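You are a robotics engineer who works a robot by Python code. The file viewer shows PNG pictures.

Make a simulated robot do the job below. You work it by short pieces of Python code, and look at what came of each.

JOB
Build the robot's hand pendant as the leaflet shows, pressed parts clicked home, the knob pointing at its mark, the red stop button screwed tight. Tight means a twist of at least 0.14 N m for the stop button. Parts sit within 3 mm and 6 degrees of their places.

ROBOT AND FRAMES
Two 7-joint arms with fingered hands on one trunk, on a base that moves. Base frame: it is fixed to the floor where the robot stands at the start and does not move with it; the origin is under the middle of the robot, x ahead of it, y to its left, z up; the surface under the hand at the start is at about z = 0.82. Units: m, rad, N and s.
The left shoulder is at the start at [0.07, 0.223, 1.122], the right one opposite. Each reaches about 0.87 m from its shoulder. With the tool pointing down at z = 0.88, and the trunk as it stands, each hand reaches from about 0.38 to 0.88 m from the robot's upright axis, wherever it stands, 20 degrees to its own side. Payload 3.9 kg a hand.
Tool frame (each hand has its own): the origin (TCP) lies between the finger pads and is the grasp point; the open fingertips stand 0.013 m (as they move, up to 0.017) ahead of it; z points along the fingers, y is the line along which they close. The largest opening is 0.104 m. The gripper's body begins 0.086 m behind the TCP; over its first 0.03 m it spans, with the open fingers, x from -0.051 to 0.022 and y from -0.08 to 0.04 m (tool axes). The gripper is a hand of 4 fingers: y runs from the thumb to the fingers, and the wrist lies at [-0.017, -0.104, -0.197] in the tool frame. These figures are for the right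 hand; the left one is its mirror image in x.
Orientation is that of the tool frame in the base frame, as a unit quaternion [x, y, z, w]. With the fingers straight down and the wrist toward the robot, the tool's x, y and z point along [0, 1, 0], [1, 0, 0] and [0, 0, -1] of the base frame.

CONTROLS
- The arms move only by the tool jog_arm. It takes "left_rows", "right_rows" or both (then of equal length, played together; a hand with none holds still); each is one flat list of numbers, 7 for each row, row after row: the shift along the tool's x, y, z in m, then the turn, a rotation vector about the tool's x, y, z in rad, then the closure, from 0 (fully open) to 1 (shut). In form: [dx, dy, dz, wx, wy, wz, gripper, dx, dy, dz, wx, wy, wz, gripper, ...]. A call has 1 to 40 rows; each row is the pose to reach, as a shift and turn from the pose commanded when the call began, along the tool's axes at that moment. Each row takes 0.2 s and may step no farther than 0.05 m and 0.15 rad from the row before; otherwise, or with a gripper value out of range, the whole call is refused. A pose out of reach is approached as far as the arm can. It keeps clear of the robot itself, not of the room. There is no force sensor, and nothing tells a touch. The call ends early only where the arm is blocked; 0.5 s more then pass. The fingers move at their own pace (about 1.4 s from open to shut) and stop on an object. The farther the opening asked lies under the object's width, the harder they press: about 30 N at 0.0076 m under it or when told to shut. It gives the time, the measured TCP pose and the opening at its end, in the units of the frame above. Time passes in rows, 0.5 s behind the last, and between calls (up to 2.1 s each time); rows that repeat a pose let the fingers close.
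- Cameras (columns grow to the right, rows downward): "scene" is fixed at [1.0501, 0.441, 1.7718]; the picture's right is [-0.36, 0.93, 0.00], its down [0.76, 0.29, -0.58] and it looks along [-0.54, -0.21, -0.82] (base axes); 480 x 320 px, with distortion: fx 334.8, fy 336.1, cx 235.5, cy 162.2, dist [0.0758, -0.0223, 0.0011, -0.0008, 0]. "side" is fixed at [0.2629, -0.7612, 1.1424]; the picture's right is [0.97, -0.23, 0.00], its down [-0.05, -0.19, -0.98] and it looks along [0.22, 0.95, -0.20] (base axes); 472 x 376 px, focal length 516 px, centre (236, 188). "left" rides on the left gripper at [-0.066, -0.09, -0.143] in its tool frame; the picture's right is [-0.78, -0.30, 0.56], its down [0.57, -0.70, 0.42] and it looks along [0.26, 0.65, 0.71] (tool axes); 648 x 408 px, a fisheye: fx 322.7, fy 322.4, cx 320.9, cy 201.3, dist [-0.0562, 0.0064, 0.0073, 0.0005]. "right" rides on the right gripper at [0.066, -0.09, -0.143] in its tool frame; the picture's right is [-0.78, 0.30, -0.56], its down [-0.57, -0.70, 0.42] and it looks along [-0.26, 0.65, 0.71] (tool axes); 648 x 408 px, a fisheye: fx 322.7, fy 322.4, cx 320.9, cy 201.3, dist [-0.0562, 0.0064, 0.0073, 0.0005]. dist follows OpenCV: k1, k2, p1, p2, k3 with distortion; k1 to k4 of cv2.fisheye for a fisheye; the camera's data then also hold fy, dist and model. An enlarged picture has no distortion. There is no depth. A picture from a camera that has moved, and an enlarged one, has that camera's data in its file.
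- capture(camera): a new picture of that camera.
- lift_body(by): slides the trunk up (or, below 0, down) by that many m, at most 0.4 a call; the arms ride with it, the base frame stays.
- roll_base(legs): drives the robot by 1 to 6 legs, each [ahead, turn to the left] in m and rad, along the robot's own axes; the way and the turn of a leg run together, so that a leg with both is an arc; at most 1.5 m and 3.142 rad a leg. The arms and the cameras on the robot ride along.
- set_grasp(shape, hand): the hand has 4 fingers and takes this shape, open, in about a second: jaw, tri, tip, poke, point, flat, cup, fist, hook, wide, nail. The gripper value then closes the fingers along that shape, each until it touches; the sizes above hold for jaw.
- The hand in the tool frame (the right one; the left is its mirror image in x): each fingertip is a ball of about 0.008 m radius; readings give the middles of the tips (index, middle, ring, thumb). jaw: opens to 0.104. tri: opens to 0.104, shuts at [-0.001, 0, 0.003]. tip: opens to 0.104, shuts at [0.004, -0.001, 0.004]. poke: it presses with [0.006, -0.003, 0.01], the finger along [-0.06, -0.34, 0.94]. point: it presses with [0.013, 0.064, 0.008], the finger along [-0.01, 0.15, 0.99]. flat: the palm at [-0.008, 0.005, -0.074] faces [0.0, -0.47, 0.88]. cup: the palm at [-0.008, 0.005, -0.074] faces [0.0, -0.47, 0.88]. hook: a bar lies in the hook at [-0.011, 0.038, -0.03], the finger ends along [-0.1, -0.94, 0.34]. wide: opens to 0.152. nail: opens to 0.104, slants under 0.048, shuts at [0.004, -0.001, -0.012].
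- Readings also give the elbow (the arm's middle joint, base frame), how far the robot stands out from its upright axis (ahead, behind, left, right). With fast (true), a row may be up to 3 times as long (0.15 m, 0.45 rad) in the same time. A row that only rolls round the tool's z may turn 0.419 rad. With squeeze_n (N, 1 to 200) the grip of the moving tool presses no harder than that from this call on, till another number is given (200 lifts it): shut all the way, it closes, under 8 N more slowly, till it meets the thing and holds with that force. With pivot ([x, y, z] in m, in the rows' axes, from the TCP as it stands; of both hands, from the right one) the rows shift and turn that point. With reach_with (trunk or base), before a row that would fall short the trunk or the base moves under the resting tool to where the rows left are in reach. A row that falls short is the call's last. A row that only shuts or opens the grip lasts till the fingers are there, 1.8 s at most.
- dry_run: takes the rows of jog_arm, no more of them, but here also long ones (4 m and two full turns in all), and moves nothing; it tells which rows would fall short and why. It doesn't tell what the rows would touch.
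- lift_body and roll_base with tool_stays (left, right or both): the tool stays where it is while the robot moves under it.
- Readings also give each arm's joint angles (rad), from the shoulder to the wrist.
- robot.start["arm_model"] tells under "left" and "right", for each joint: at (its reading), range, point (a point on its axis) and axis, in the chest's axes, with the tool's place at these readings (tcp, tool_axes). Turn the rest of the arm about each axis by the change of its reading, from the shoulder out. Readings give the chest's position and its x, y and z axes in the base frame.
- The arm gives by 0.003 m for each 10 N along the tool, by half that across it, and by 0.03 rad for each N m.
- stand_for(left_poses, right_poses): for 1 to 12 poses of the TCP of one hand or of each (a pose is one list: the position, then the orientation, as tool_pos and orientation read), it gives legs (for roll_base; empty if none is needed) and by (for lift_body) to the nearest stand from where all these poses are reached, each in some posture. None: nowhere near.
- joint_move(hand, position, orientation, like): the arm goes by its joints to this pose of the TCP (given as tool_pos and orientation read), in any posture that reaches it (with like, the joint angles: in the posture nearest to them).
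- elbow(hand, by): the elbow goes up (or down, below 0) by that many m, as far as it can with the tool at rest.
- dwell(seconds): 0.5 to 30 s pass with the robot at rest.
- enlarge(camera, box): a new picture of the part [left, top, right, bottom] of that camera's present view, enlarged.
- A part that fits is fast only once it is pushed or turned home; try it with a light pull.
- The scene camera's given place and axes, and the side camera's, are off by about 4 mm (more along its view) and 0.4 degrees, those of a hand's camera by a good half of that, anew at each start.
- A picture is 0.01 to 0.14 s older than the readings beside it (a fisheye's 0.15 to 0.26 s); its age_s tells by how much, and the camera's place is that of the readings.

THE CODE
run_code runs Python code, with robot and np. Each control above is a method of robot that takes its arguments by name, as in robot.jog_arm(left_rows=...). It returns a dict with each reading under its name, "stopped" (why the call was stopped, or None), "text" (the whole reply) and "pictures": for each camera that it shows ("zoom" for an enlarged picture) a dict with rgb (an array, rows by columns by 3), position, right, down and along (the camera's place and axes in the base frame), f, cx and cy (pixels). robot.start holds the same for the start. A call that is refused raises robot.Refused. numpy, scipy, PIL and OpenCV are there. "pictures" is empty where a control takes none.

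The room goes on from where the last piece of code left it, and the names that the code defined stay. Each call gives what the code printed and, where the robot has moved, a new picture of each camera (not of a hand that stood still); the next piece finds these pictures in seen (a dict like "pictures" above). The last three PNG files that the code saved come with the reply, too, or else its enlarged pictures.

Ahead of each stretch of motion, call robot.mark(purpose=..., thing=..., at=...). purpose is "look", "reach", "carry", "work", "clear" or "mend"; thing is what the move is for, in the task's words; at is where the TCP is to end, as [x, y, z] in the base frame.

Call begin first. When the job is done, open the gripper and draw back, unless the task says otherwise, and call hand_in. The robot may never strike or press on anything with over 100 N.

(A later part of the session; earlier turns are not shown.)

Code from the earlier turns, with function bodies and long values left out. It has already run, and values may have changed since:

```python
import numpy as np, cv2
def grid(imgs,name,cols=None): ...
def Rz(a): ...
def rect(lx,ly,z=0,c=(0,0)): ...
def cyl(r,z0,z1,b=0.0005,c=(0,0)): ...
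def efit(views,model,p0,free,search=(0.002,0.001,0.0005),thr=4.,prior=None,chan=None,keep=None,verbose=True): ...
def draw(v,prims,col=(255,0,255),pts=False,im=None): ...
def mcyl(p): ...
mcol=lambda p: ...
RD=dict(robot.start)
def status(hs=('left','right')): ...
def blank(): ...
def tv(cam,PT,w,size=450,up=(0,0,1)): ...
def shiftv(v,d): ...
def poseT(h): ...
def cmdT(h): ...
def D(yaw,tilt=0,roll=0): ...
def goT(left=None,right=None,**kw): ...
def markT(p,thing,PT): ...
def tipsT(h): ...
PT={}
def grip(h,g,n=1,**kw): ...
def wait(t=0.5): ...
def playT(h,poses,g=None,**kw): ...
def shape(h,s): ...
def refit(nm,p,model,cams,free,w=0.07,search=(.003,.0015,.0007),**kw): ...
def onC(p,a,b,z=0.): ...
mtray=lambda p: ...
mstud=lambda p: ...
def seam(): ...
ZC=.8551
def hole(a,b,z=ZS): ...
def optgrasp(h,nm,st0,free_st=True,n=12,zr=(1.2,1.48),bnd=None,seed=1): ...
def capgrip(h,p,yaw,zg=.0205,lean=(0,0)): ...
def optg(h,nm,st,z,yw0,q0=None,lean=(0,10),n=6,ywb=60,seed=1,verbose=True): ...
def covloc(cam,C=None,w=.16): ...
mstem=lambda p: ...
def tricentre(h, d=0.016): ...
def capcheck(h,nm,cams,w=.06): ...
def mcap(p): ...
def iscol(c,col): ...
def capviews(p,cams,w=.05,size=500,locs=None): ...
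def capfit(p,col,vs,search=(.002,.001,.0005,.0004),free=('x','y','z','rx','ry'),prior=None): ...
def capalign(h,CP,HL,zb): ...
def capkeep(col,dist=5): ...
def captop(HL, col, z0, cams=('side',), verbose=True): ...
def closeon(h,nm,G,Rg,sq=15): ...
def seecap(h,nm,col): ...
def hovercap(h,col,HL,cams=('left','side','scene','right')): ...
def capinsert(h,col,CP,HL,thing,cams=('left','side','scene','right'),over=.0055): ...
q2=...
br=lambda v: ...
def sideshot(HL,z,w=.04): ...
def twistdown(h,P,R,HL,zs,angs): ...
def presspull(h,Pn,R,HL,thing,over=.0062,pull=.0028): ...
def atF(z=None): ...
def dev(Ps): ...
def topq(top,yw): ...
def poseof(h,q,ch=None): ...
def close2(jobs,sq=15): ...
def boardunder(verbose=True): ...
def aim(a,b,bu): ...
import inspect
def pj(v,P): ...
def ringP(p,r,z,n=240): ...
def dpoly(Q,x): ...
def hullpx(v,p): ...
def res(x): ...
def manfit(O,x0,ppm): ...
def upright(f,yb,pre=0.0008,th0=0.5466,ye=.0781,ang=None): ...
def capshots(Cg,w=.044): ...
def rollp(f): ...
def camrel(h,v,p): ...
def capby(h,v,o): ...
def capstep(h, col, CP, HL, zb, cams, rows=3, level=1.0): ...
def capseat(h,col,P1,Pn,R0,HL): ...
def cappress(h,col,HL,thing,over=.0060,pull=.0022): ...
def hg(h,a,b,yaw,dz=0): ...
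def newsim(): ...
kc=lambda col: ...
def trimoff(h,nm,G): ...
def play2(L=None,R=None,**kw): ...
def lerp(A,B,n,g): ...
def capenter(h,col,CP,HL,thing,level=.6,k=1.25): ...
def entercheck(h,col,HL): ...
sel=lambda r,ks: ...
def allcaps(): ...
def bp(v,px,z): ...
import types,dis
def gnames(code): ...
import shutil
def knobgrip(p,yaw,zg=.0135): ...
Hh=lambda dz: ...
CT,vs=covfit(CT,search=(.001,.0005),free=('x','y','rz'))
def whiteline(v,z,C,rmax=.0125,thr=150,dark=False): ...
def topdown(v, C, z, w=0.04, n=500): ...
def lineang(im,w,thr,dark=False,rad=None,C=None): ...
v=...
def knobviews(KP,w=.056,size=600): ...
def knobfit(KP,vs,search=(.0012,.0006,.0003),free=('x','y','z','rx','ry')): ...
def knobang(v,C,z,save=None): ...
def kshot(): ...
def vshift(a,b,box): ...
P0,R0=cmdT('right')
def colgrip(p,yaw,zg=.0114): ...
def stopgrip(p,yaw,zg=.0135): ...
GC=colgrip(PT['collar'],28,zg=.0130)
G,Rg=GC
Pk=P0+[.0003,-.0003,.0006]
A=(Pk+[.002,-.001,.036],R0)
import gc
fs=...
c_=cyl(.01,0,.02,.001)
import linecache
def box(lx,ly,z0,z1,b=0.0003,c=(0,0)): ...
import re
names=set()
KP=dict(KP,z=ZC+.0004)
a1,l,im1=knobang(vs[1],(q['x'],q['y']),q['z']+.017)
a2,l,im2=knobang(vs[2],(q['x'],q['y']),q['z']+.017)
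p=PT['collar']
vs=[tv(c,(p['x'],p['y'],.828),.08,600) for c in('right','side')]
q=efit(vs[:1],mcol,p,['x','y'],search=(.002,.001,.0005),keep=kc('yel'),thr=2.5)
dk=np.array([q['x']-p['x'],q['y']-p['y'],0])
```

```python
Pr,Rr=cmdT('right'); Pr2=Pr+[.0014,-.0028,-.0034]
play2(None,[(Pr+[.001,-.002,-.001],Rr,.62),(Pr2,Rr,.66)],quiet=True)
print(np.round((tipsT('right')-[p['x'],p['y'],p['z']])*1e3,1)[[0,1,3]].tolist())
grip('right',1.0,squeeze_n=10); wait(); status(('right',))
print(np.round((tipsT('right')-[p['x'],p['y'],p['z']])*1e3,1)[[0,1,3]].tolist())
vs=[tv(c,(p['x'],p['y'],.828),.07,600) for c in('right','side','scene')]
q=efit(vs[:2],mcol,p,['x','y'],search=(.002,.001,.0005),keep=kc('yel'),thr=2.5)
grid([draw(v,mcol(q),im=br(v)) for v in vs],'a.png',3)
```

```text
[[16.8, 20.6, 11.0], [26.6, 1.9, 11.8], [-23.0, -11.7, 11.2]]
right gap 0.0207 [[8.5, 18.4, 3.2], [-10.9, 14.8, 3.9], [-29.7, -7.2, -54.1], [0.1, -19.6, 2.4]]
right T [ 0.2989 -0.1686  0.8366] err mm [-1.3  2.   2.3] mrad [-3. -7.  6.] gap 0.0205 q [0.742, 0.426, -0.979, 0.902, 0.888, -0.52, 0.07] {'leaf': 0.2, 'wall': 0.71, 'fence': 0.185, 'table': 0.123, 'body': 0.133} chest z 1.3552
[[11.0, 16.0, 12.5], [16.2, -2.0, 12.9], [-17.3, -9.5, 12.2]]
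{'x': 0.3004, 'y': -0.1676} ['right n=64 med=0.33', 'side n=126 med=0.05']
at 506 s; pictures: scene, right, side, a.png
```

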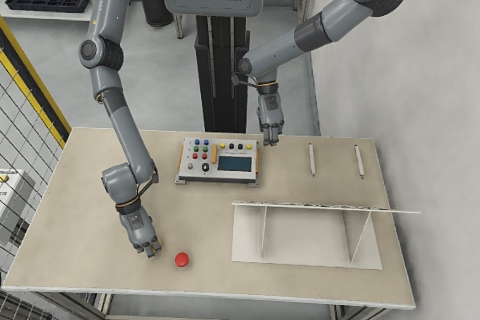

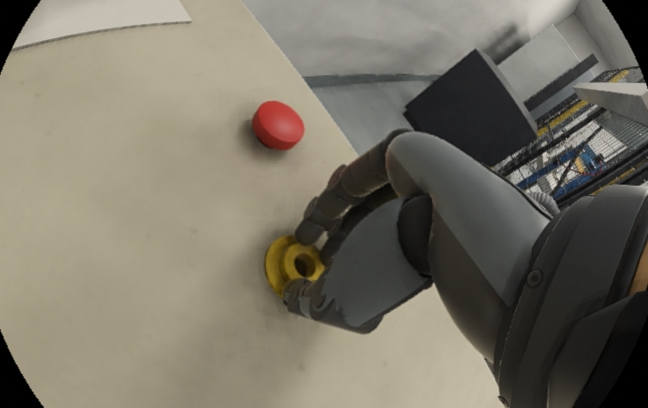

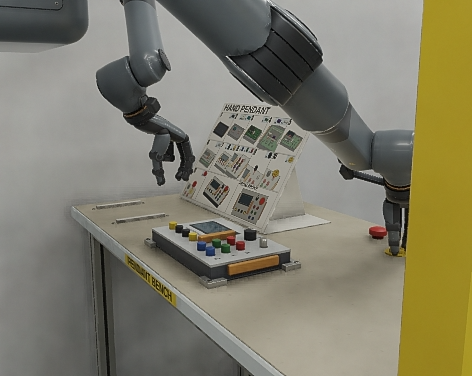

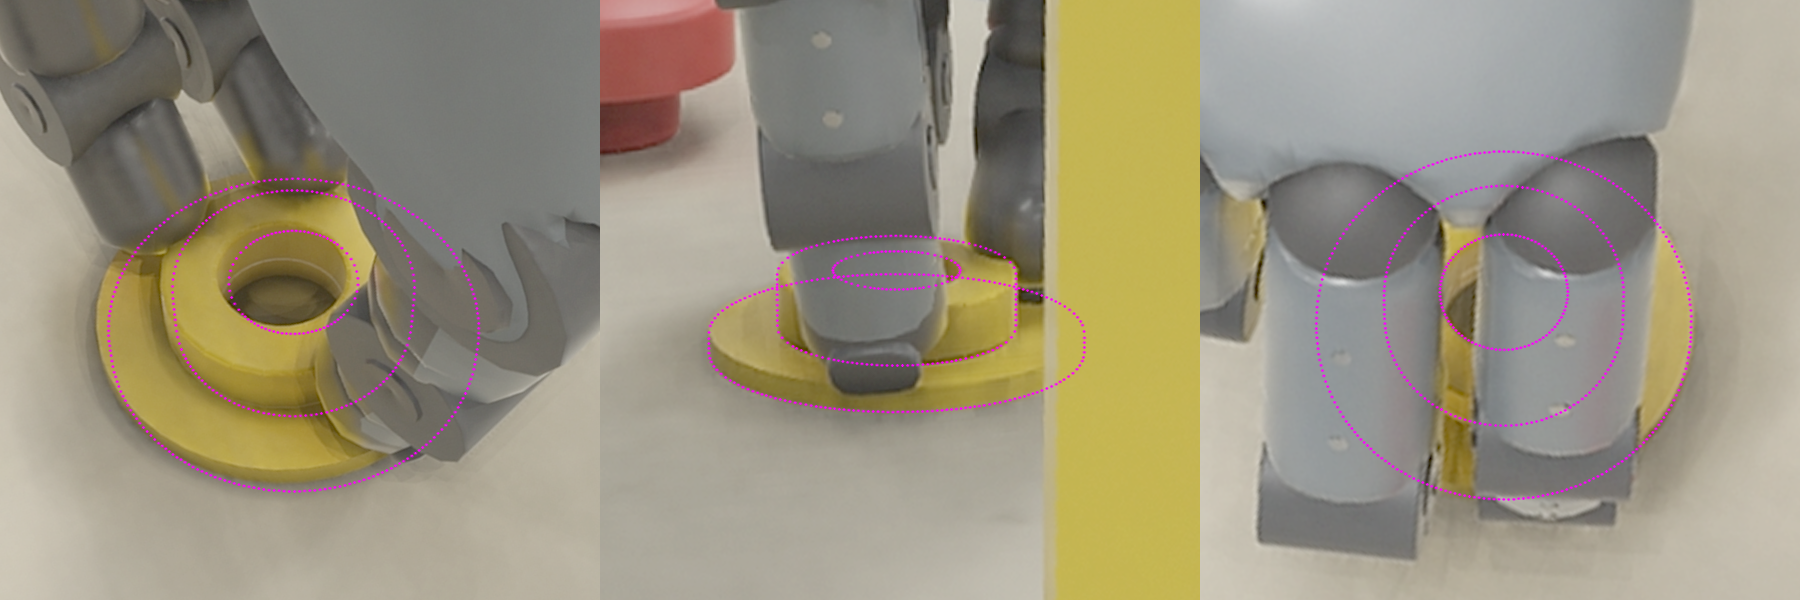

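```python
Pr,Rr=cmdT('right'); Pm,_=poseT('right'); CL=dict(q)
bu=boardunder(); Xs=onC(CT,.046,-.09); SD=np.array([Xs[0]+bu[0]+.09*bu[2],Xs[1]+bu[1]+.046*bu[2],.871]); print(SD,Xs)
dR=Rz(np.radians(7)); Ph=np.array([SD[0],SD[1],SD[2]+.005])+dR@((Pr+Pm)/2-np.array([CL['x'],CL['y'],.8212])); Rh=dR@Rr
markT('carry','yellow collar',Ph)
playT('right',[(Pr+[0,0,z],Rr) for z in(.004,.012,.024)],g=[1.]*3,quiet=True)
v=tv('side',(CL['x'],CL['y'],.845),.07,600); q2=efit([v],mcol,dict(CL,z=.8212+.024),['z'],search=(.003,.0015,.0005),keep=kc('yel'),thr=2.5); print(RD['right_finger_gap'])
grid([draw(v,mcol(q2),im=br(v))],'b.png')
if RD['right_finger_gap']>.018 and abs(q2['z']-.8452)<.004 and len(v['_y'])>40:
    goT(right=[(Pr+[-.015,.005,.055],Rr,1.,.02),(Pr+[-.08,.025,.085],Rr,1.,.03),(Ph+[.02,-.006,.03],Rh,1.,.03),(Ph+[0,0,.012],Rh,1.,.012),(Ph,Rh,1.,.006)],squeeze_n=10); wait()
    CL=dict(CL,x=SD[0],y=SD[1],z=SD[2]+.005,rx=0,ry=0)
    def colviews(CL,w=.075,size=600):
        C=np.array([CL['x'],CL['y'],CL['z']+.002]); vs=[]
        for c in('right','side','scene','left'):
            v=tv(c,C,w,size)
            if c in('left','right'): v=shiftv(v,covloc(c,onC(CT,.0,-.06 if c=='right' else 0)))
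            vs.append(v)
        return vs
    vs=colviews(CL); SDm=dict(x=SD[0],y=SD[1],z=.8411,r=.007,h=.030,z0=.015,b=.002)
    CL=efit(vs,mcol,CL,['x','y','z','rx','ry'],search=(.003,.0015,.0006),keep=kc('yel'),thr=2.5,prior=dict(rx=.06,ry=.06))
    print('to stud mm',np.round([(CL['x']-SD[0])*1e3,(CL['y']-SD[1])*1e3,(CL['z']-ZC)*1e3],1))
    grid([draw(v,mstud(SDm),(0,255,255),im=draw(v,mcol(CL),im=br(v))) for v in vs],'a.png',2)
```

```text
board vs cover mm [-0.82  0.02] mrad -0.5 [[-0.8, 0.2], [-0.8, 0.0], [-0.8, 0.0], [-0.8, 0.0], [-0.7, 0.0], [-0.8, 0.0], [-0.9, 0.0], [-0.9, 0.0], [-0.9, 0.0], [-1.0, 0.0], [-0.9, 0.0]]
[ 0.045  -0.0889  0.871 ] [ 0.0459 -0.0889  0.8552]
Traceback (most recent call last):
  File "code288", line 6, in <module>
    v=tv('side',(CL['x'],CL['y'],.845),.07,600); q2=efit([v],mcol,dict(CL,z=.8212+.024),['z'],search=(.003,.0015,.0005),keep=kc('yel'),thr=2.5); print(RD['right_finger_gap'])
                                                    ~~~~^^^^^^^^^^^^^^^^^^^^^^^^^^^^^^^^^^^^^^^^^^^^^^^^^^^^^^^^^^^^^^^^^^^^^^^^^^^^^^^^^^^^^^^
ValueError: need at least one array to concatenate
at 507 s; pictures: scene, right, side, 2352_zoom.png, 2353_zoom.png, 2356_zoom.png
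```

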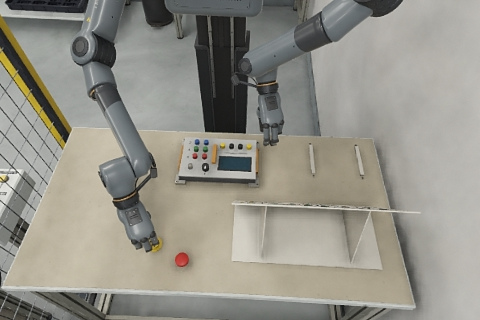

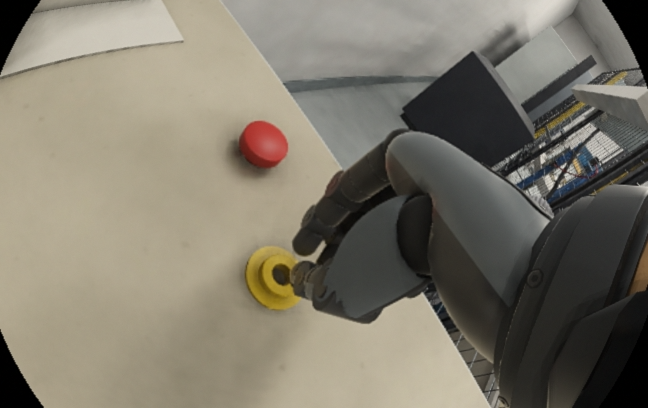

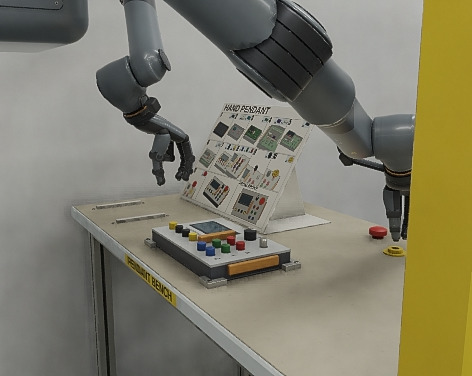

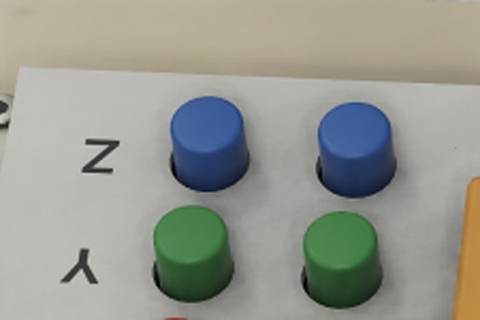

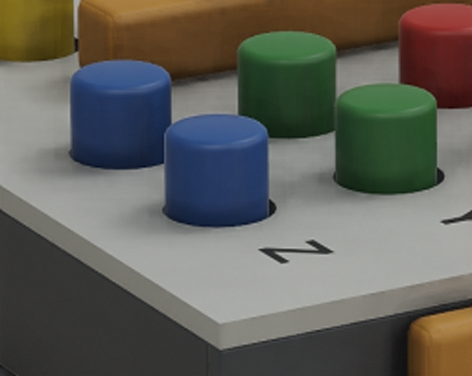

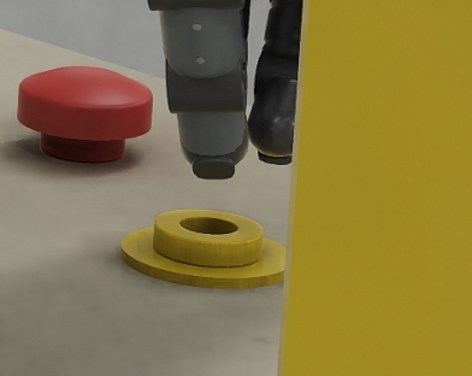

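```python
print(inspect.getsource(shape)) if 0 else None
ims=[]
PT['collar']=refit('collar',dict(PT['collar'],z=.8212),mcol,('scene','side','right'),['x','y'],w=.08,keep=kc('yel'),thr=2.5); p=PT['collar']
markT('mend','yellow collar',np.array([p['x'],p['y'],.825]))
shape('right','nail')
print(np.round(np.array(RD['right_fingertips'])*1e3,1).tolist())
grip('right',.55,squeeze_n=5); wait()
P,R=poseT('right'); print(P)
vs=[tv(c,P+[0,0,.0],.13,750) for c in('right','side')]
grid([draw(v,mcol(p),im=br(v)) for v in vs],'a.png',2); print(np.round((tipsT('right')-[p['x'],p['y'],p['z']])*1e3,1).tolist())
```

```text
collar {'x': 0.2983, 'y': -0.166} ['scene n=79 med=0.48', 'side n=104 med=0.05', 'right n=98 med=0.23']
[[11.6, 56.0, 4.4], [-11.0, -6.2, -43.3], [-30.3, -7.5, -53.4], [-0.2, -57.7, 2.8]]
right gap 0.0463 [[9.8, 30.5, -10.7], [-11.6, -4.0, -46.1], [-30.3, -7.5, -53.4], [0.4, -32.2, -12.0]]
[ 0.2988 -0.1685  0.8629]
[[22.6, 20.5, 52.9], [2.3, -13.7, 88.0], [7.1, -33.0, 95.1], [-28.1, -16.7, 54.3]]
at 511 s; pictures: scene, right, side, a.png
```

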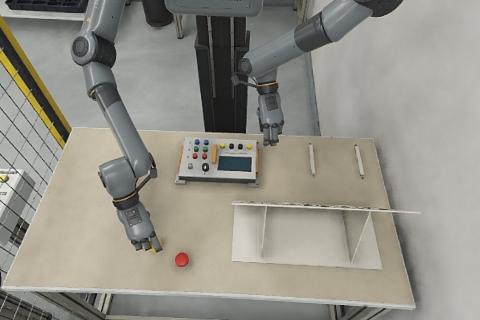

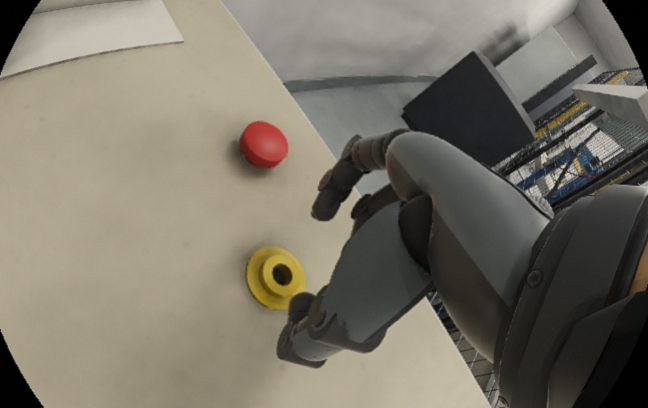

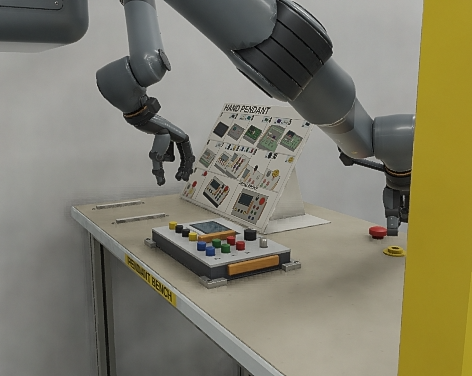

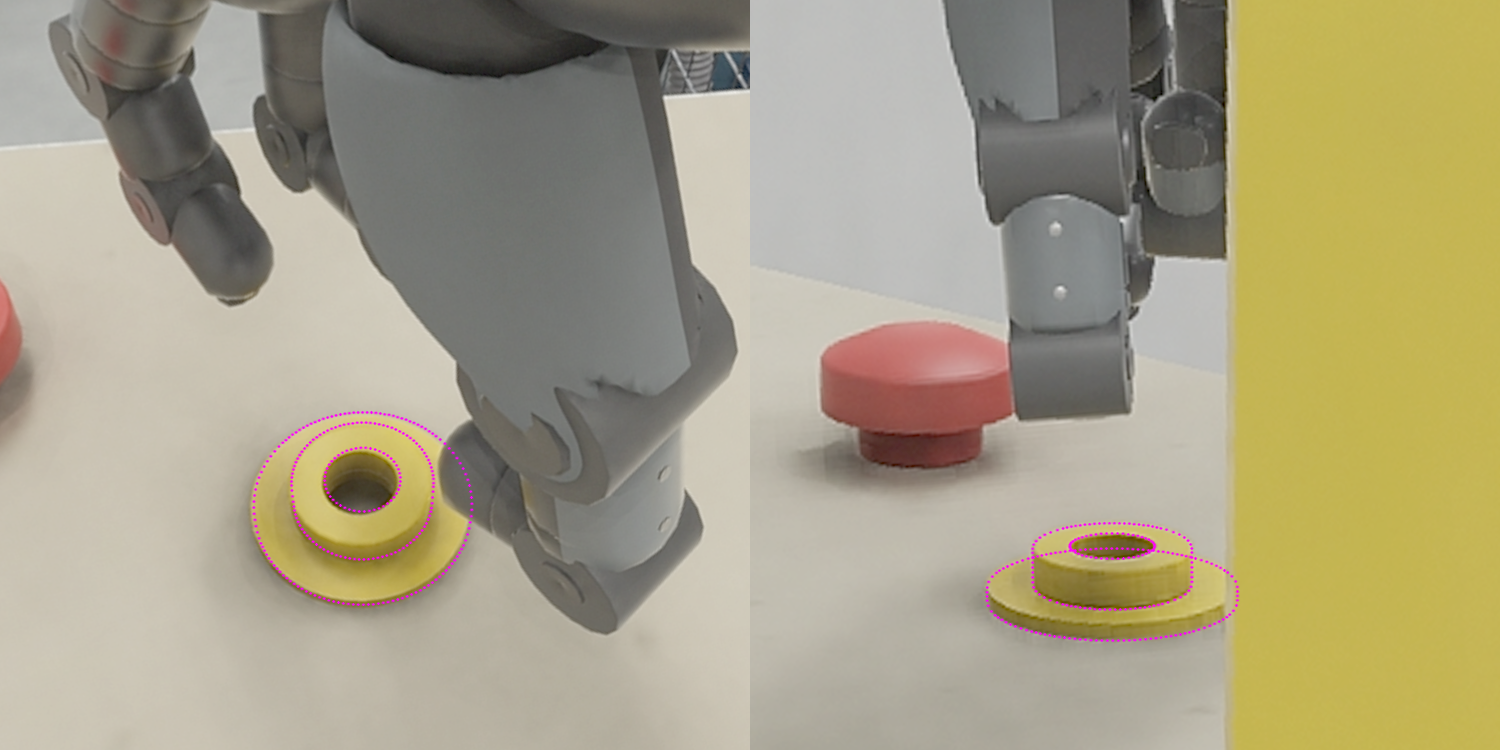

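```python
P,R=poseT('right'); vr,vsd=vs
def rayv(v,px):
    d=np.array(v['along'])+np.array(v['right'])*(px[0]-v['cx'])/v['f']+np.array(v['down'])*(px[1]-v['cy'])/v['f']; return np.array(v['position']),d/np.linalg.norm(d)
def tri2(rs):
    A_=sum(np.eye(3)-np.outer(d,d) for o,d in rs); b_=sum((np.eye(3)-np.outer(d,d))@o for o,d in rs); X=np.linalg.solve(A_,b_); return X,[round(np.linalg.norm(np.cross(X-o,d))*1e3,1) for o,d in rs]
o1,d1=rayv(vr,(560,575)); o2,d2=rayv(vsd,(378,368))
X,e=tri2([(o1-R[:,0]*.010,d1),(o2+R[:,0]*.010,d2)]); print('thumb joint tool mm',np.round(R.T@(X-P)*1e3,1),e)
T_=tipsT('right'); print(pj(vr,T_[[0,3]]),pj(vsd,T_[[0,3]]))
# index nail tip on the plane through the index tip
o,d=rayv(vr,(237,303)); t=((T_[0]-o)@R[:,0])/(d@R[:,0]); print('index nail tool mm',np.round(R.T@(o+t*d-P)*1e3,1))
o,d=rayv(vr,(141,207)); t=((T_[0]+R[:,0]*.009-o)@R[:,0])/(d@R[:,0]); print('index joint tool mm',np.round(R.T@(o+t*d-P)*1e3,1))
vs2=[tv(c,P+[0,0,.005],.15,750) for c in('scene','left')]
grid([br(v) for v in vs2 if not v.get('bad')],'a.png',2)
```

```text
thumb joint tool mm [ -2.8 -52.8 -17.7] [np.float64(0.2), np.float64(0.2)]
[[230.8865 250.4322]
 [493.1729 462.064 ]] [[358.559  265.7416]
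 [327.338  353.0223]]
index nail tool mm [ 9.8 31.1  3.8]
index joint tool mm [ 18.8  46.2 -13.7]
at 511 s; pictures: a.png
```

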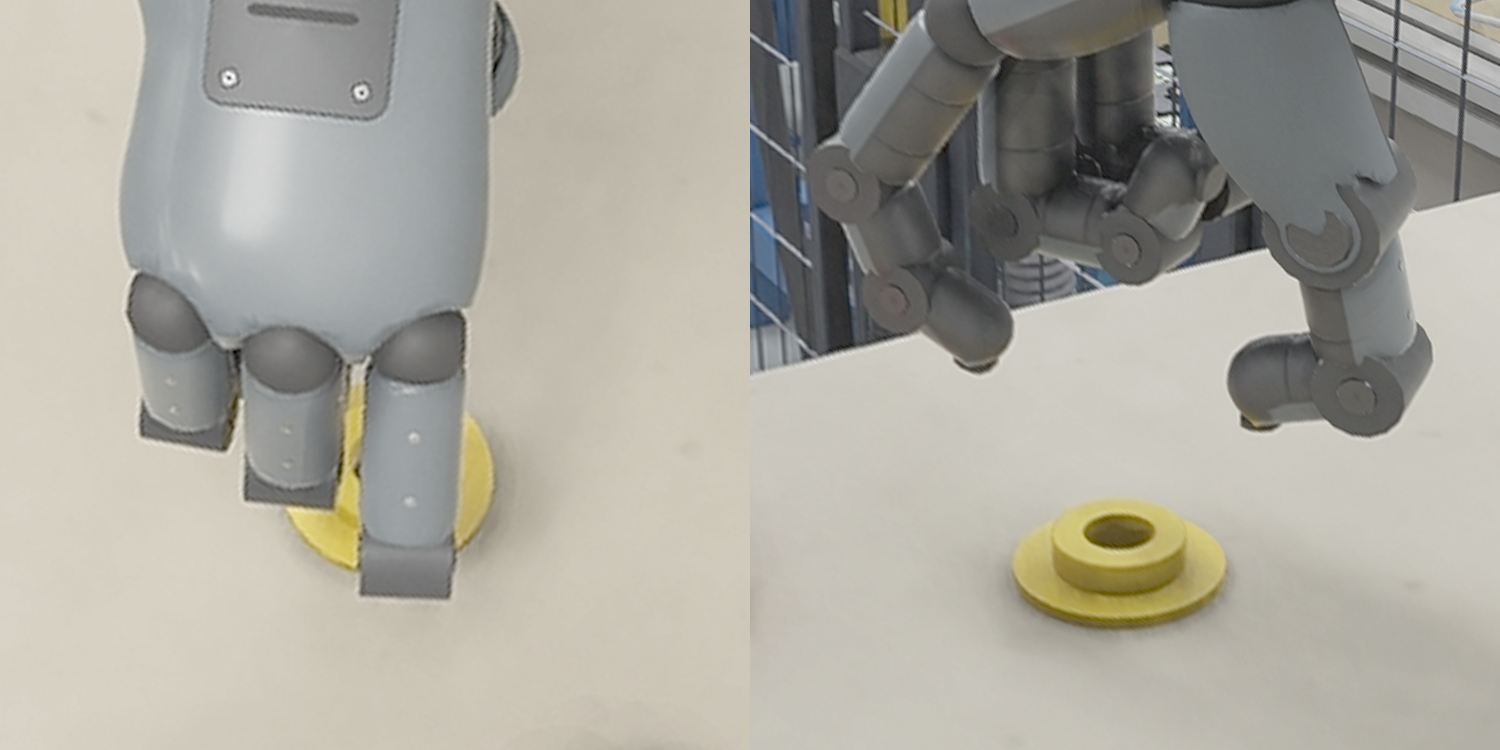

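```python
P0,R0=cmdT('right'); T_=tipsT('right'); mid=(T_[0]+T_[3])/2
d=np.array([p['x'],p['y'],.8212+.0130])-mid; print(d); Pg=P0+d
markT('reach','yellow collar',Pg)
playT('right',[(Pg+[0,0,z],R0) for z in(.028,.016,.008,.003,0)],g=[.55]*5,quiet=True); wait(); status(('right',))
print(np.round((tipsT('right')-[p['x'],p['y'],p['z']])*1e3,1)[[0,3]].tolist())
vs=[tv(c,(p['x'],p['y'],.828),.09,600) for c in('right','side','left')]
q=efit(vs[:1],mcol,p,['x','y'],search=(.002,.001,.0005),keep=kc('yel'),thr=2.5)
grid([draw(v,mcol(q),im=br(v)) for v in vs],'a.png',3)
T_=tipsT('right'); print('mid off',np.round(((T_[0]+T_[3])/2-[q['x'],q['y'],.8212])*1e3,1))
```

```text
[ 0.0028 -0.0019 -0.0406]
right T [ 0.303  -0.1715  0.8209] err mm [0.1 0.9 3.2] mrad [-3. -7.  4.] gap 0.0474 q [0.778, 0.374, -1.014, 0.775, 0.984, -0.463, -0.014] {'leaf': 0.2, 'wall': 0.712, 'fence': 0.202, 'table': 0.109, 'body': 0.126} chest z 1.3554
[[26.7, 17.6, 11.0], [-23.9, -19.7, 12.2]]
{'x': 0.2981, 'y': -0.165} ['right n=150 med=0.09']
mid off [ 1.6 -2.1 11.6]
at 513 s; pictures: scene, right, side, a.png
```

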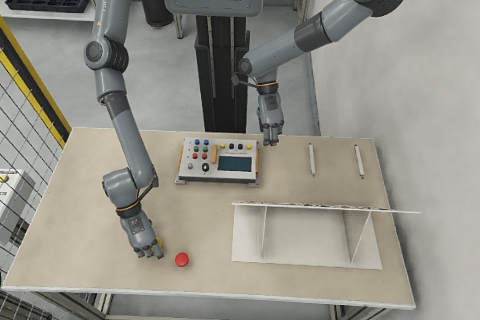

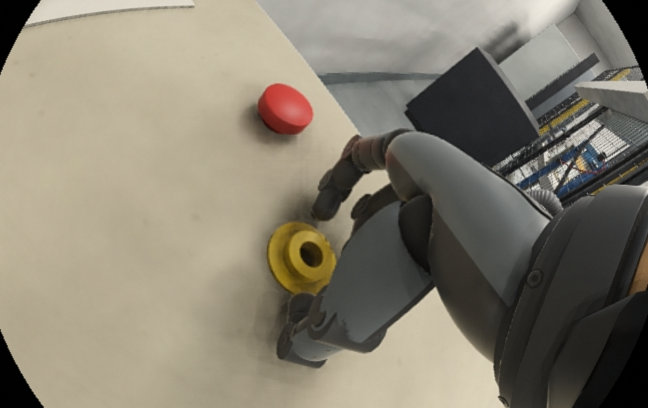

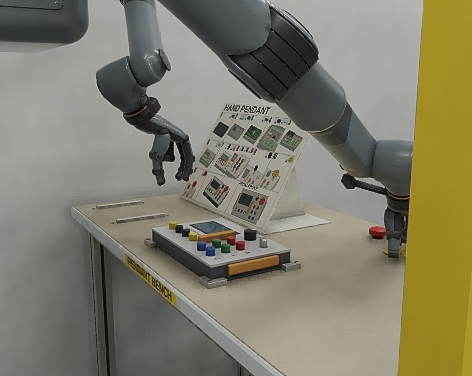

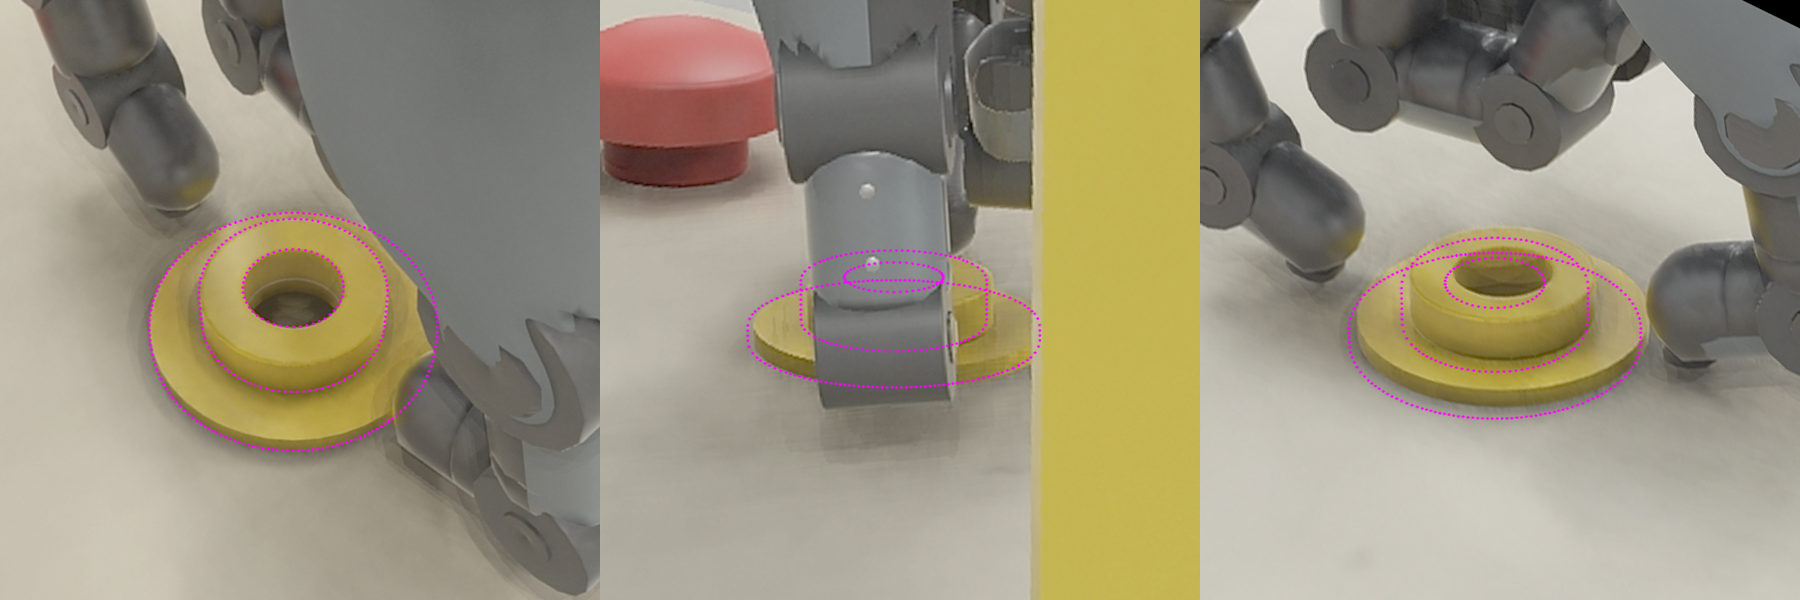

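```python
P0,R0=cmdT('right'); Pg=P0+[-.0014,.0019,-.002]
playT('right',[(P0+[-.0014,.0019,.0003],R0),(Pg,R0)],g=[.55]*2,quiet=True); status(('right',))
print(np.round((tipsT('right')-[p['x'],p['y'],p['z']])*1e3,1)[[0,3]].tolist())
grip('right',1.0,squeeze_n=5); wait(); status(('right',))
print(np.round((tipsT('right')-[p['x'],p['y'],p['z']])*1e3,1)[[0,3]].tolist())
vs=[tv(c,(p['x'],p['y'],.828),.075,600) for c in('right','side','left')]
q=efit(vs[:2],mcol,p,['x','y'],search=(.002,.001,.0005),keep=kc('yel'),thr=2.5)
grid([draw(v,mcol(q),im=br(v)) if i<2 else br(v) for i,v in enumerate(vs)],'a.png',3)
```

```text
right T [ 0.3016 -0.1687  0.8182] err mm [0.  1.8 2.5] mrad [-3. -7.  4.] gap 0.0474 q [0.775, 0.368, -1.014, 0.773, 0.976, -0.459, -0.009] {'leaf': 0.197, 'wall': 0.709, 'fence': 0.203, 'table': 0.107, 'body': 0.125} chest z 1.3554
[[25.3, 20.3, 8.3], [-25.4, -16.9, 9.5]]
right gap 0.0368 [[9.8, 25.5, -12.0], [-11.4, -3.2, -50.2], [-29.5, -6.5, -59.2], [-0.6, -28.3, -12.9]]
right T [ 0.3016 -0.1688  0.8183] err mm [-0.   1.7  2.6] mrad [-3. -7.  4.] gap 0.0368 q [0.775, 0.37, -1.014, 0.773, 0.976, -0.461, -0.009] {'leaf': 0.199, 'wall': 0.71, 'fence': 0.203, 'table': 0.108, 'body': 0.125} chest z 1.3554
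[[20.8, 17.9, 9.6], [-21.7, -16.7, 9.4]]
{'x': 0.2986, 'y': -0.1657} ['right n=74 med=0.27', 'side n=101 med=0.13']
at 515 s; pictures: scene, right, side, a.png
```

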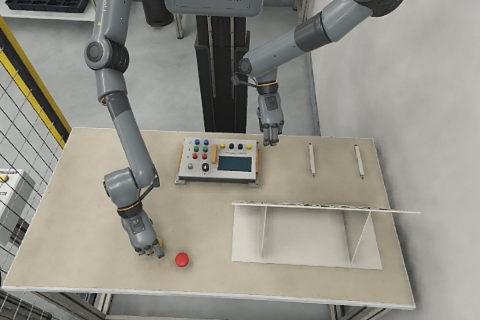

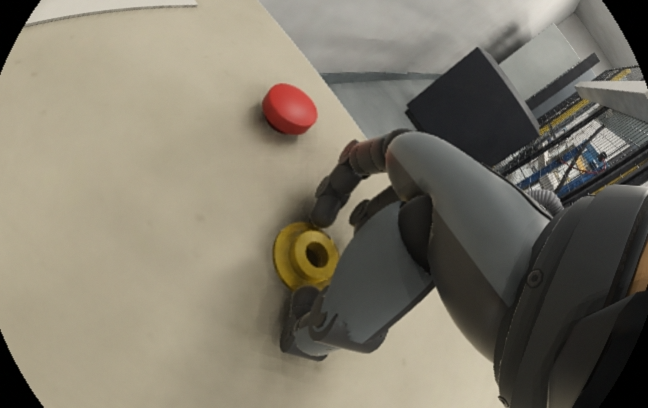

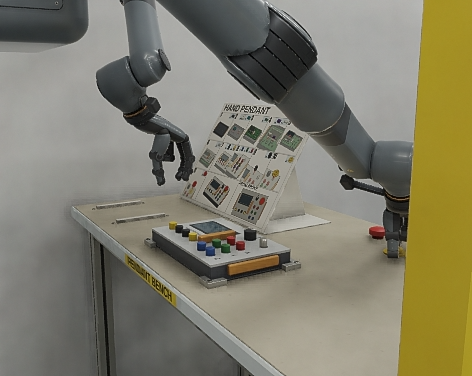

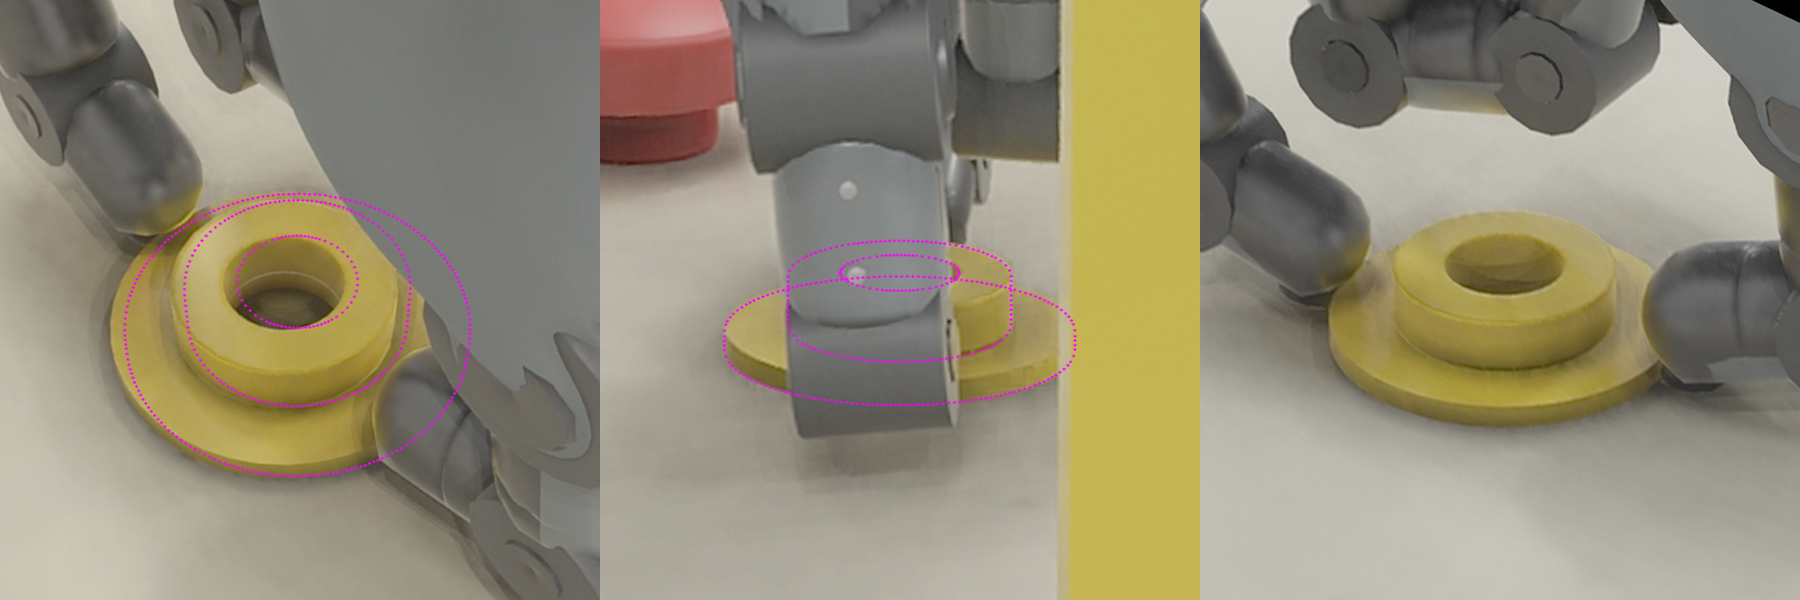

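```python
Pr,Rr=cmdT('right'); Pm,_=poseT('right'); CL=dict(q)
markT('carry','yellow collar',np.array([SD[0],SD[1],.875]))
playT('right',[(Pr+[0,0,z],Rr) for z in(.004,.010,.017,.025)],g=[1.]*4,quiet=True); print(RD['right_finger_gap'])
C_=dict(CL,z=.8212+.024,rx=0,ry=0)
vs=[tv(c,(CL['x'],CL['y'],.845),.09,600) for c in('right','side','left')]
grid([draw(v,mcol(C_),im=br(v)) for v in vs],'a.png',3)
```

```text
0.0366
at 517 s; pictures: scene, right, side, a.png
```

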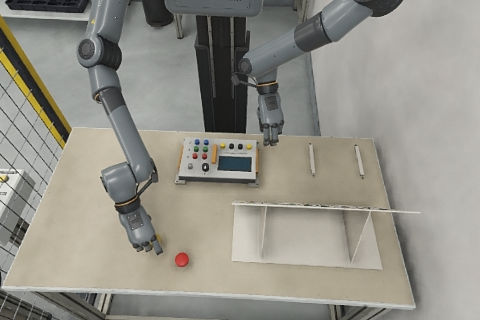

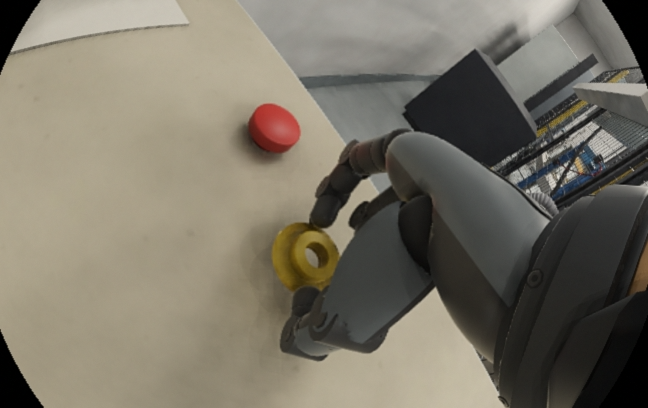

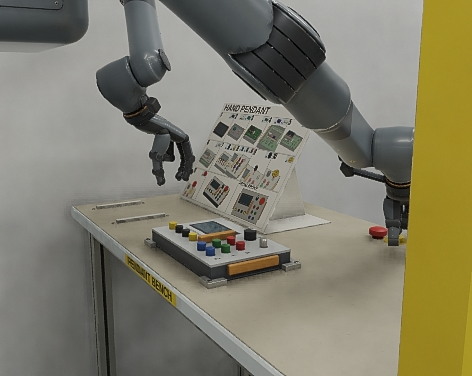

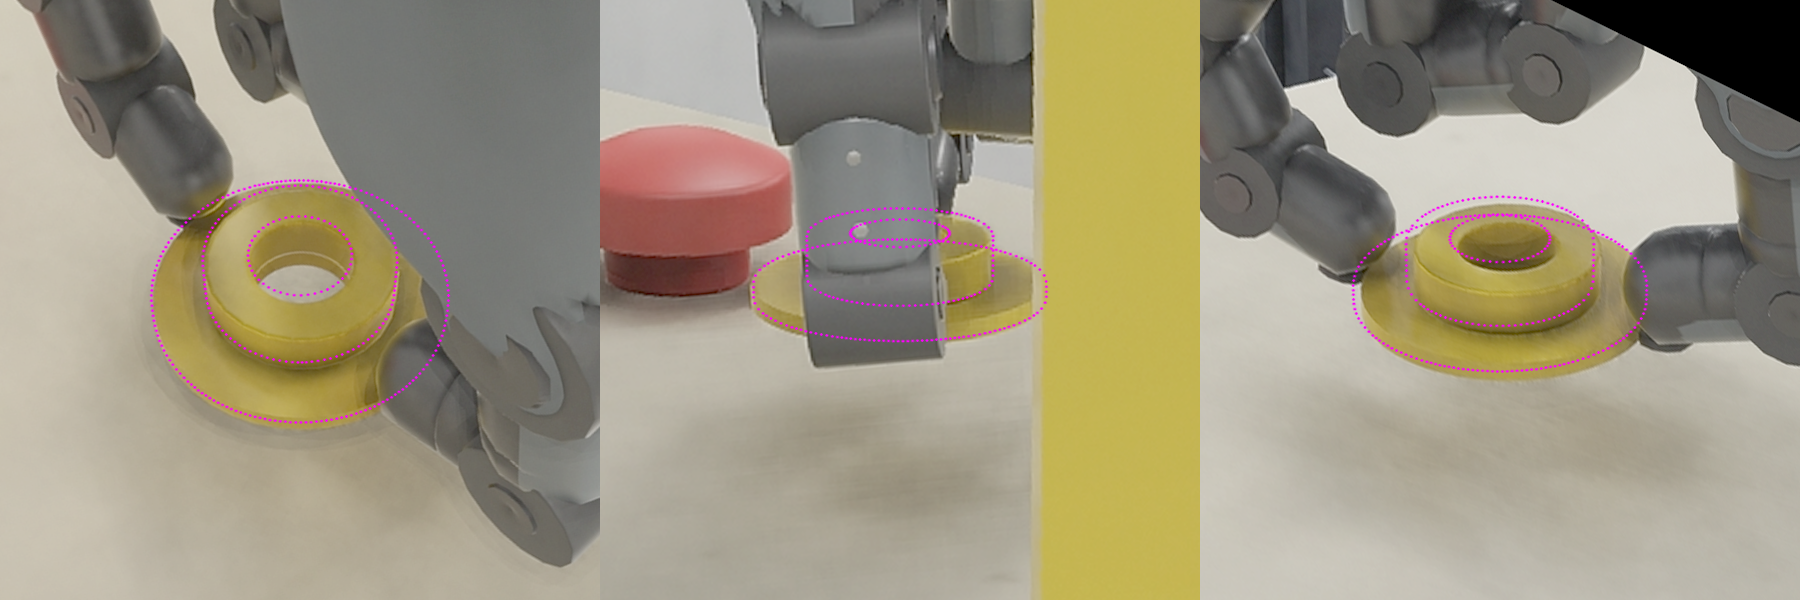

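```python
Ph=np.array([SD[0],SD[1],SD[2]+.006])+(Pr+[0,.001,.0015]-np.array([CL['x'],CL['y'],.8212])); Rh=Rr; P0,_=cmdT('right'); print(Ph)
markT('carry','yellow collar',Ph)
goT(right=[(P0+[-.015,.005,.03],Rr,1.,.014),(P0+[-.07,.022,.058],Rr,1.,.022),(Ph+[.03,-.009,.028],Rh,1.,.024),(Ph+[0,0,.012],Rh,1.,.012),(Ph,Rh,1.,.006)],squeeze_n=5); wait()
CL=dict(CL,x=SD[0],y=SD[1],z=SD[2]+.006,rx=0,ry=0)
def colviews(CL,w=.075,size=600):
    C=np.array([CL['x'],CL['y'],CL['z']+.002]); vs=[]
    for c in('right','side','scene','left'):
        v=tv(c,C,w,size)
        if c in('left','right'): v=shiftv(v,covloc(c,onC(CT,.0,-.06 if c=='right' else 0)))
        vs.append(v)
    return vs
vs=colviews(CL); SDm=dict(x=SD[0],y=SD[1],z=.8411,r=.007,h=.030,z0=.015,b=.002)
def colfit(CL,vs,search=(.003,.0015,.0006)):
    CL=efit(vs,mcol,CL,['x','y','z','rx','ry'],search=search,keep=kc('yel'),thr=2.5,prior=dict(rx=.1,ry=.1))
    print('to stud mm',np.round([(CL['x']-SD[0])*1e3,(CL['y']-SD[1])*1e3,(CL['z']-ZC)*1e3],1))
    grid([draw(v,mstud(SDm),(0,255,255),im=draw(v,mcol(CL),im=br(v))) for v in vs],'a.png',2); return CL
CL=colfit(CL,vs)
```

```text
[ 0.048  -0.0927  0.873 ]
right T [ 0.0458 -0.0931  0.8739] err mm [-2.2 -0.4  0.9] mrad [-4. -4.  4.] gap 0.0366 q [0.101, 0.689, -0.986, 1.957, 0.024, -0.867, 0.712] {'leaf': 0.149, 'wall': 0.632, 'fence': 0.104, 'table': 0.139, 'body': 0.116} chest z 1.3553
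{'x': -0.0009, 'y': -0.0014, 'z': 0.0002} ['right n=851 med=0.07']
shift [ 0.94  1.41 -0.23] tool [0.8  1.49 0.26]
{'x': -0.0009, 'y': -0.0012, 'z': 0.0015} ['left n=902 med=0.09']
shift [ 0.88  1.17 -1.54] tool [0.84 1.16 1.57]
{'x': 0.0437, 'y': -0.0878, 'z': 0.8765, 'rx': 0.009, 'ry': -0.0127} ['right n=170 med=0.11', 'side n=125 med=0.07', 'scene n=33 med=0.18', 'left n=191 med=0.13']
to stud mm [-1.3  1.1 21.4]
at 521 s; pictures: scene, right, side, a.png
```

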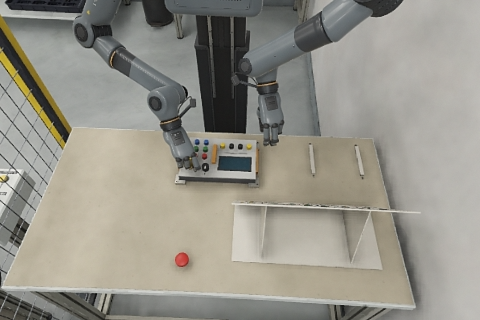

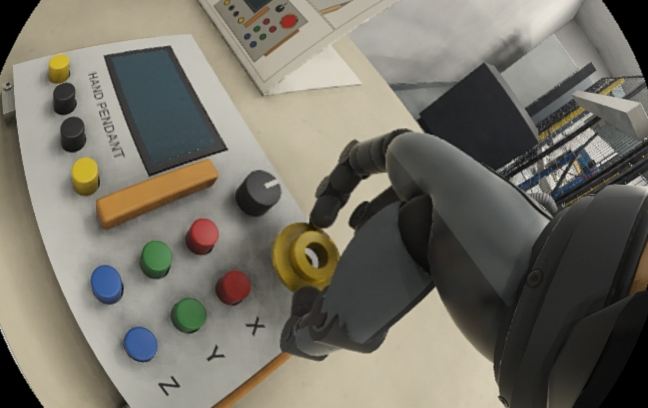

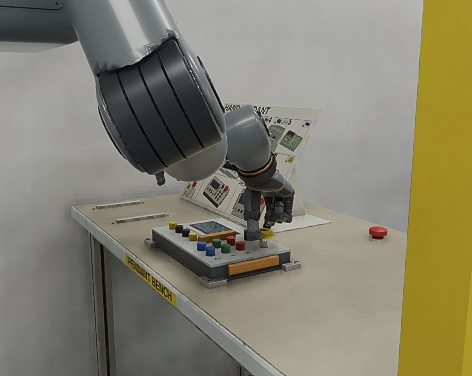

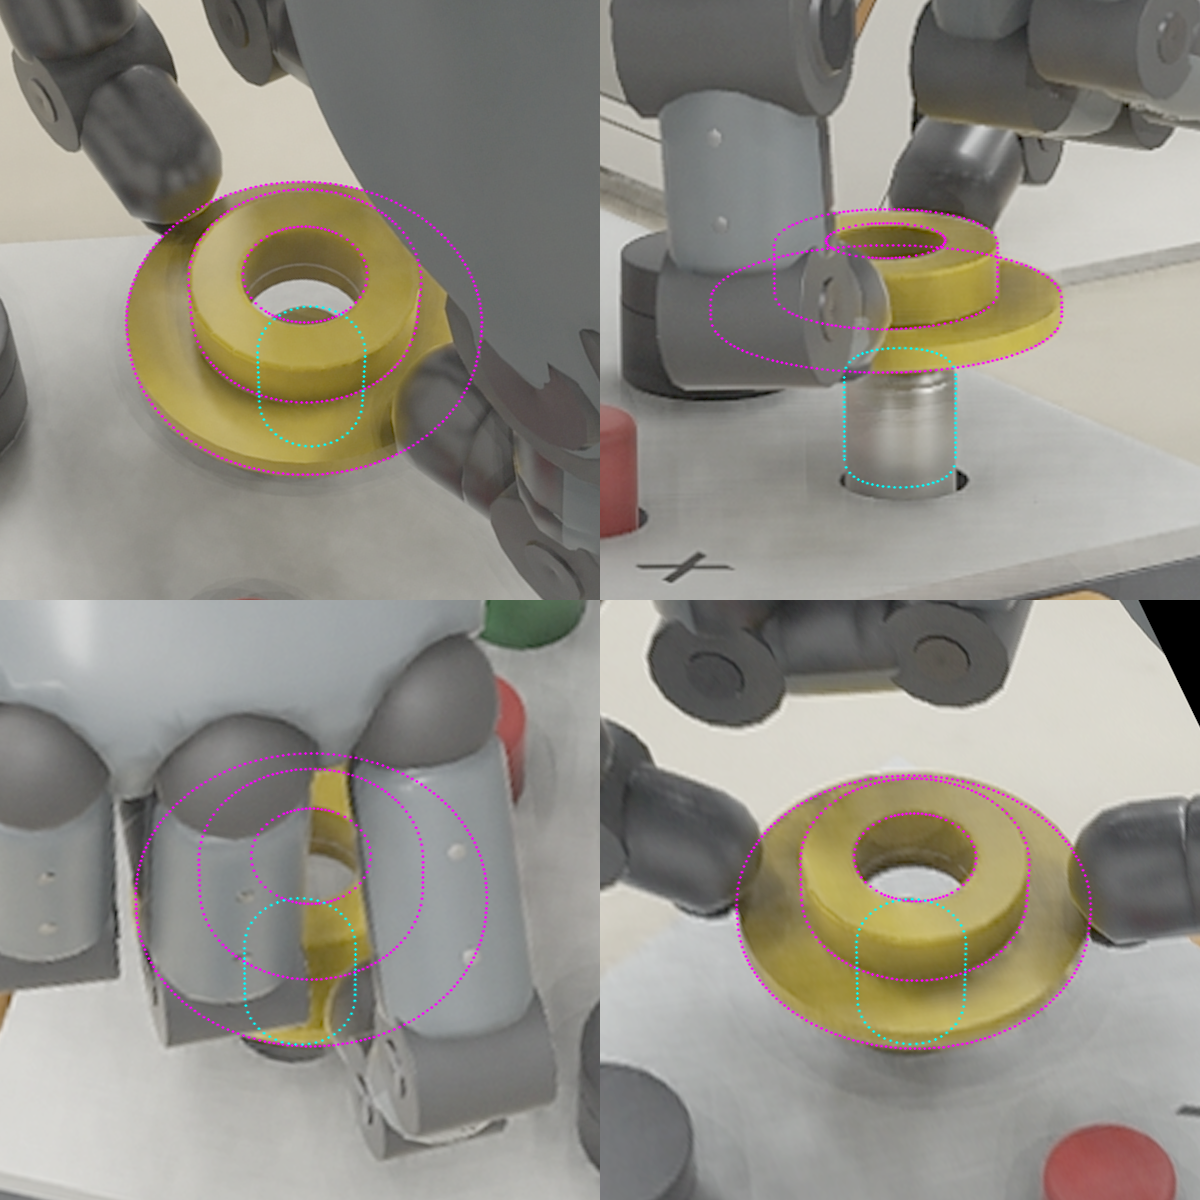

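```python
def colstep(CL,zb,k=1.,rows=3):
    P0,R0=cmdT('right'); d=np.array([k*(SD[0]-CL['x']),k*(SD[1]-CL['y']),zb-CL['z']])
    playT('right',[(P0+d*[min(1,2*i/rows),min(1,2*i/rows),i/rows],R0) for i in range(1,rows+1)],g=[1.]*rows,quiet=True); wait()
    C2=dict(CL,x=SD[0],y=SD[1],z=zb); C2=colfit(C2,colviews(C2),search=(.002,.001,.0005)); status(('right',)); return C2
CL=colstep(CL,ZC+.017)
if max(abs(CL['x']-SD[0]),abs(CL['y']-SD[1]))<.0012:
    shutil.copy('a.png','b.png'); CL=colstep(CL,ZC+.0105,k=.8,rows=4)
```

```text
{'x': -0.0004, 'y': -0.0017, 'z': 0.0014} ['right n=806 med=0.13']
shift [ 0.38  1.75 -1.42] tool [1.37 1.14 1.43]
{'x': -0.0011, 'y': -0.0013, 'z': 0.0017} ['left n=904 med=0.09']
shift [ 1.06  1.27 -1.66] tool [0.88 1.36 1.69]
{'x': 0.0457, 'y': -0.088, 'z': 0.8727, 'rx': -0.0155, 'ry': 0.0189} ['right n=170 med=0.19', 'side n=125 med=0.07', 'scene n=39 med=0.06', 'left n=201 med=0.31']
to stud mm [ 0.7  0.9 17.6]
right T [ 0.0482 -0.0941  0.8713] err mm [-1.2 -0.4  2.7] mrad [-4. -4.  4.] gap 0.0353 q [0.103, 0.686, -0.986, 1.943, 0.026, -0.859, 0.71] {'leaf': 0.148, 'wall': 0.633, 'fence': 0.104, 'table': 0.136, 'body': 0.118} chest z 1.3554
{'x': -0.0003, 'y': -0.0007, 'z': -0.0012} ['right n=828 med=0.11']
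shift [0.25 0.75 1.25] tool [ 0.53  0.6  -1.24]
{'x': -0.001, 'y': -0.0013, 'z': 0.0015} ['left n=888 med=0.10']
shift [ 1.04  1.26 -1.53] tool [0.87 1.35 1.56]
{'x': 0.0452, 'y': -0.0886, 'z': 0.8641, 'rx': -0.0117, 'ry': 0.0058} ['right n=177 med=0.04', 'side n=124 med=0.13', 'scene n=35 med=0.08', 'left n=194 med=0.43']
to stud mm [0.2 0.3 9. ]
right T [ 0.0469 -0.0942  0.8627] err mm [-1.9  0.3  1.2] mrad [-4. -4.  4.] gap 0.0353 q [0.098, 0.675, -0.988, 1.916, 0.016, -0.838, 0.71] {'leaf': 0.146, 'wall': 0.633, 'fence': 0.107, 'table': 0.128, 'body': 0.121} chest z 1.3554
at 524 s; pictures: scene, right, side, b.png, a.png
```

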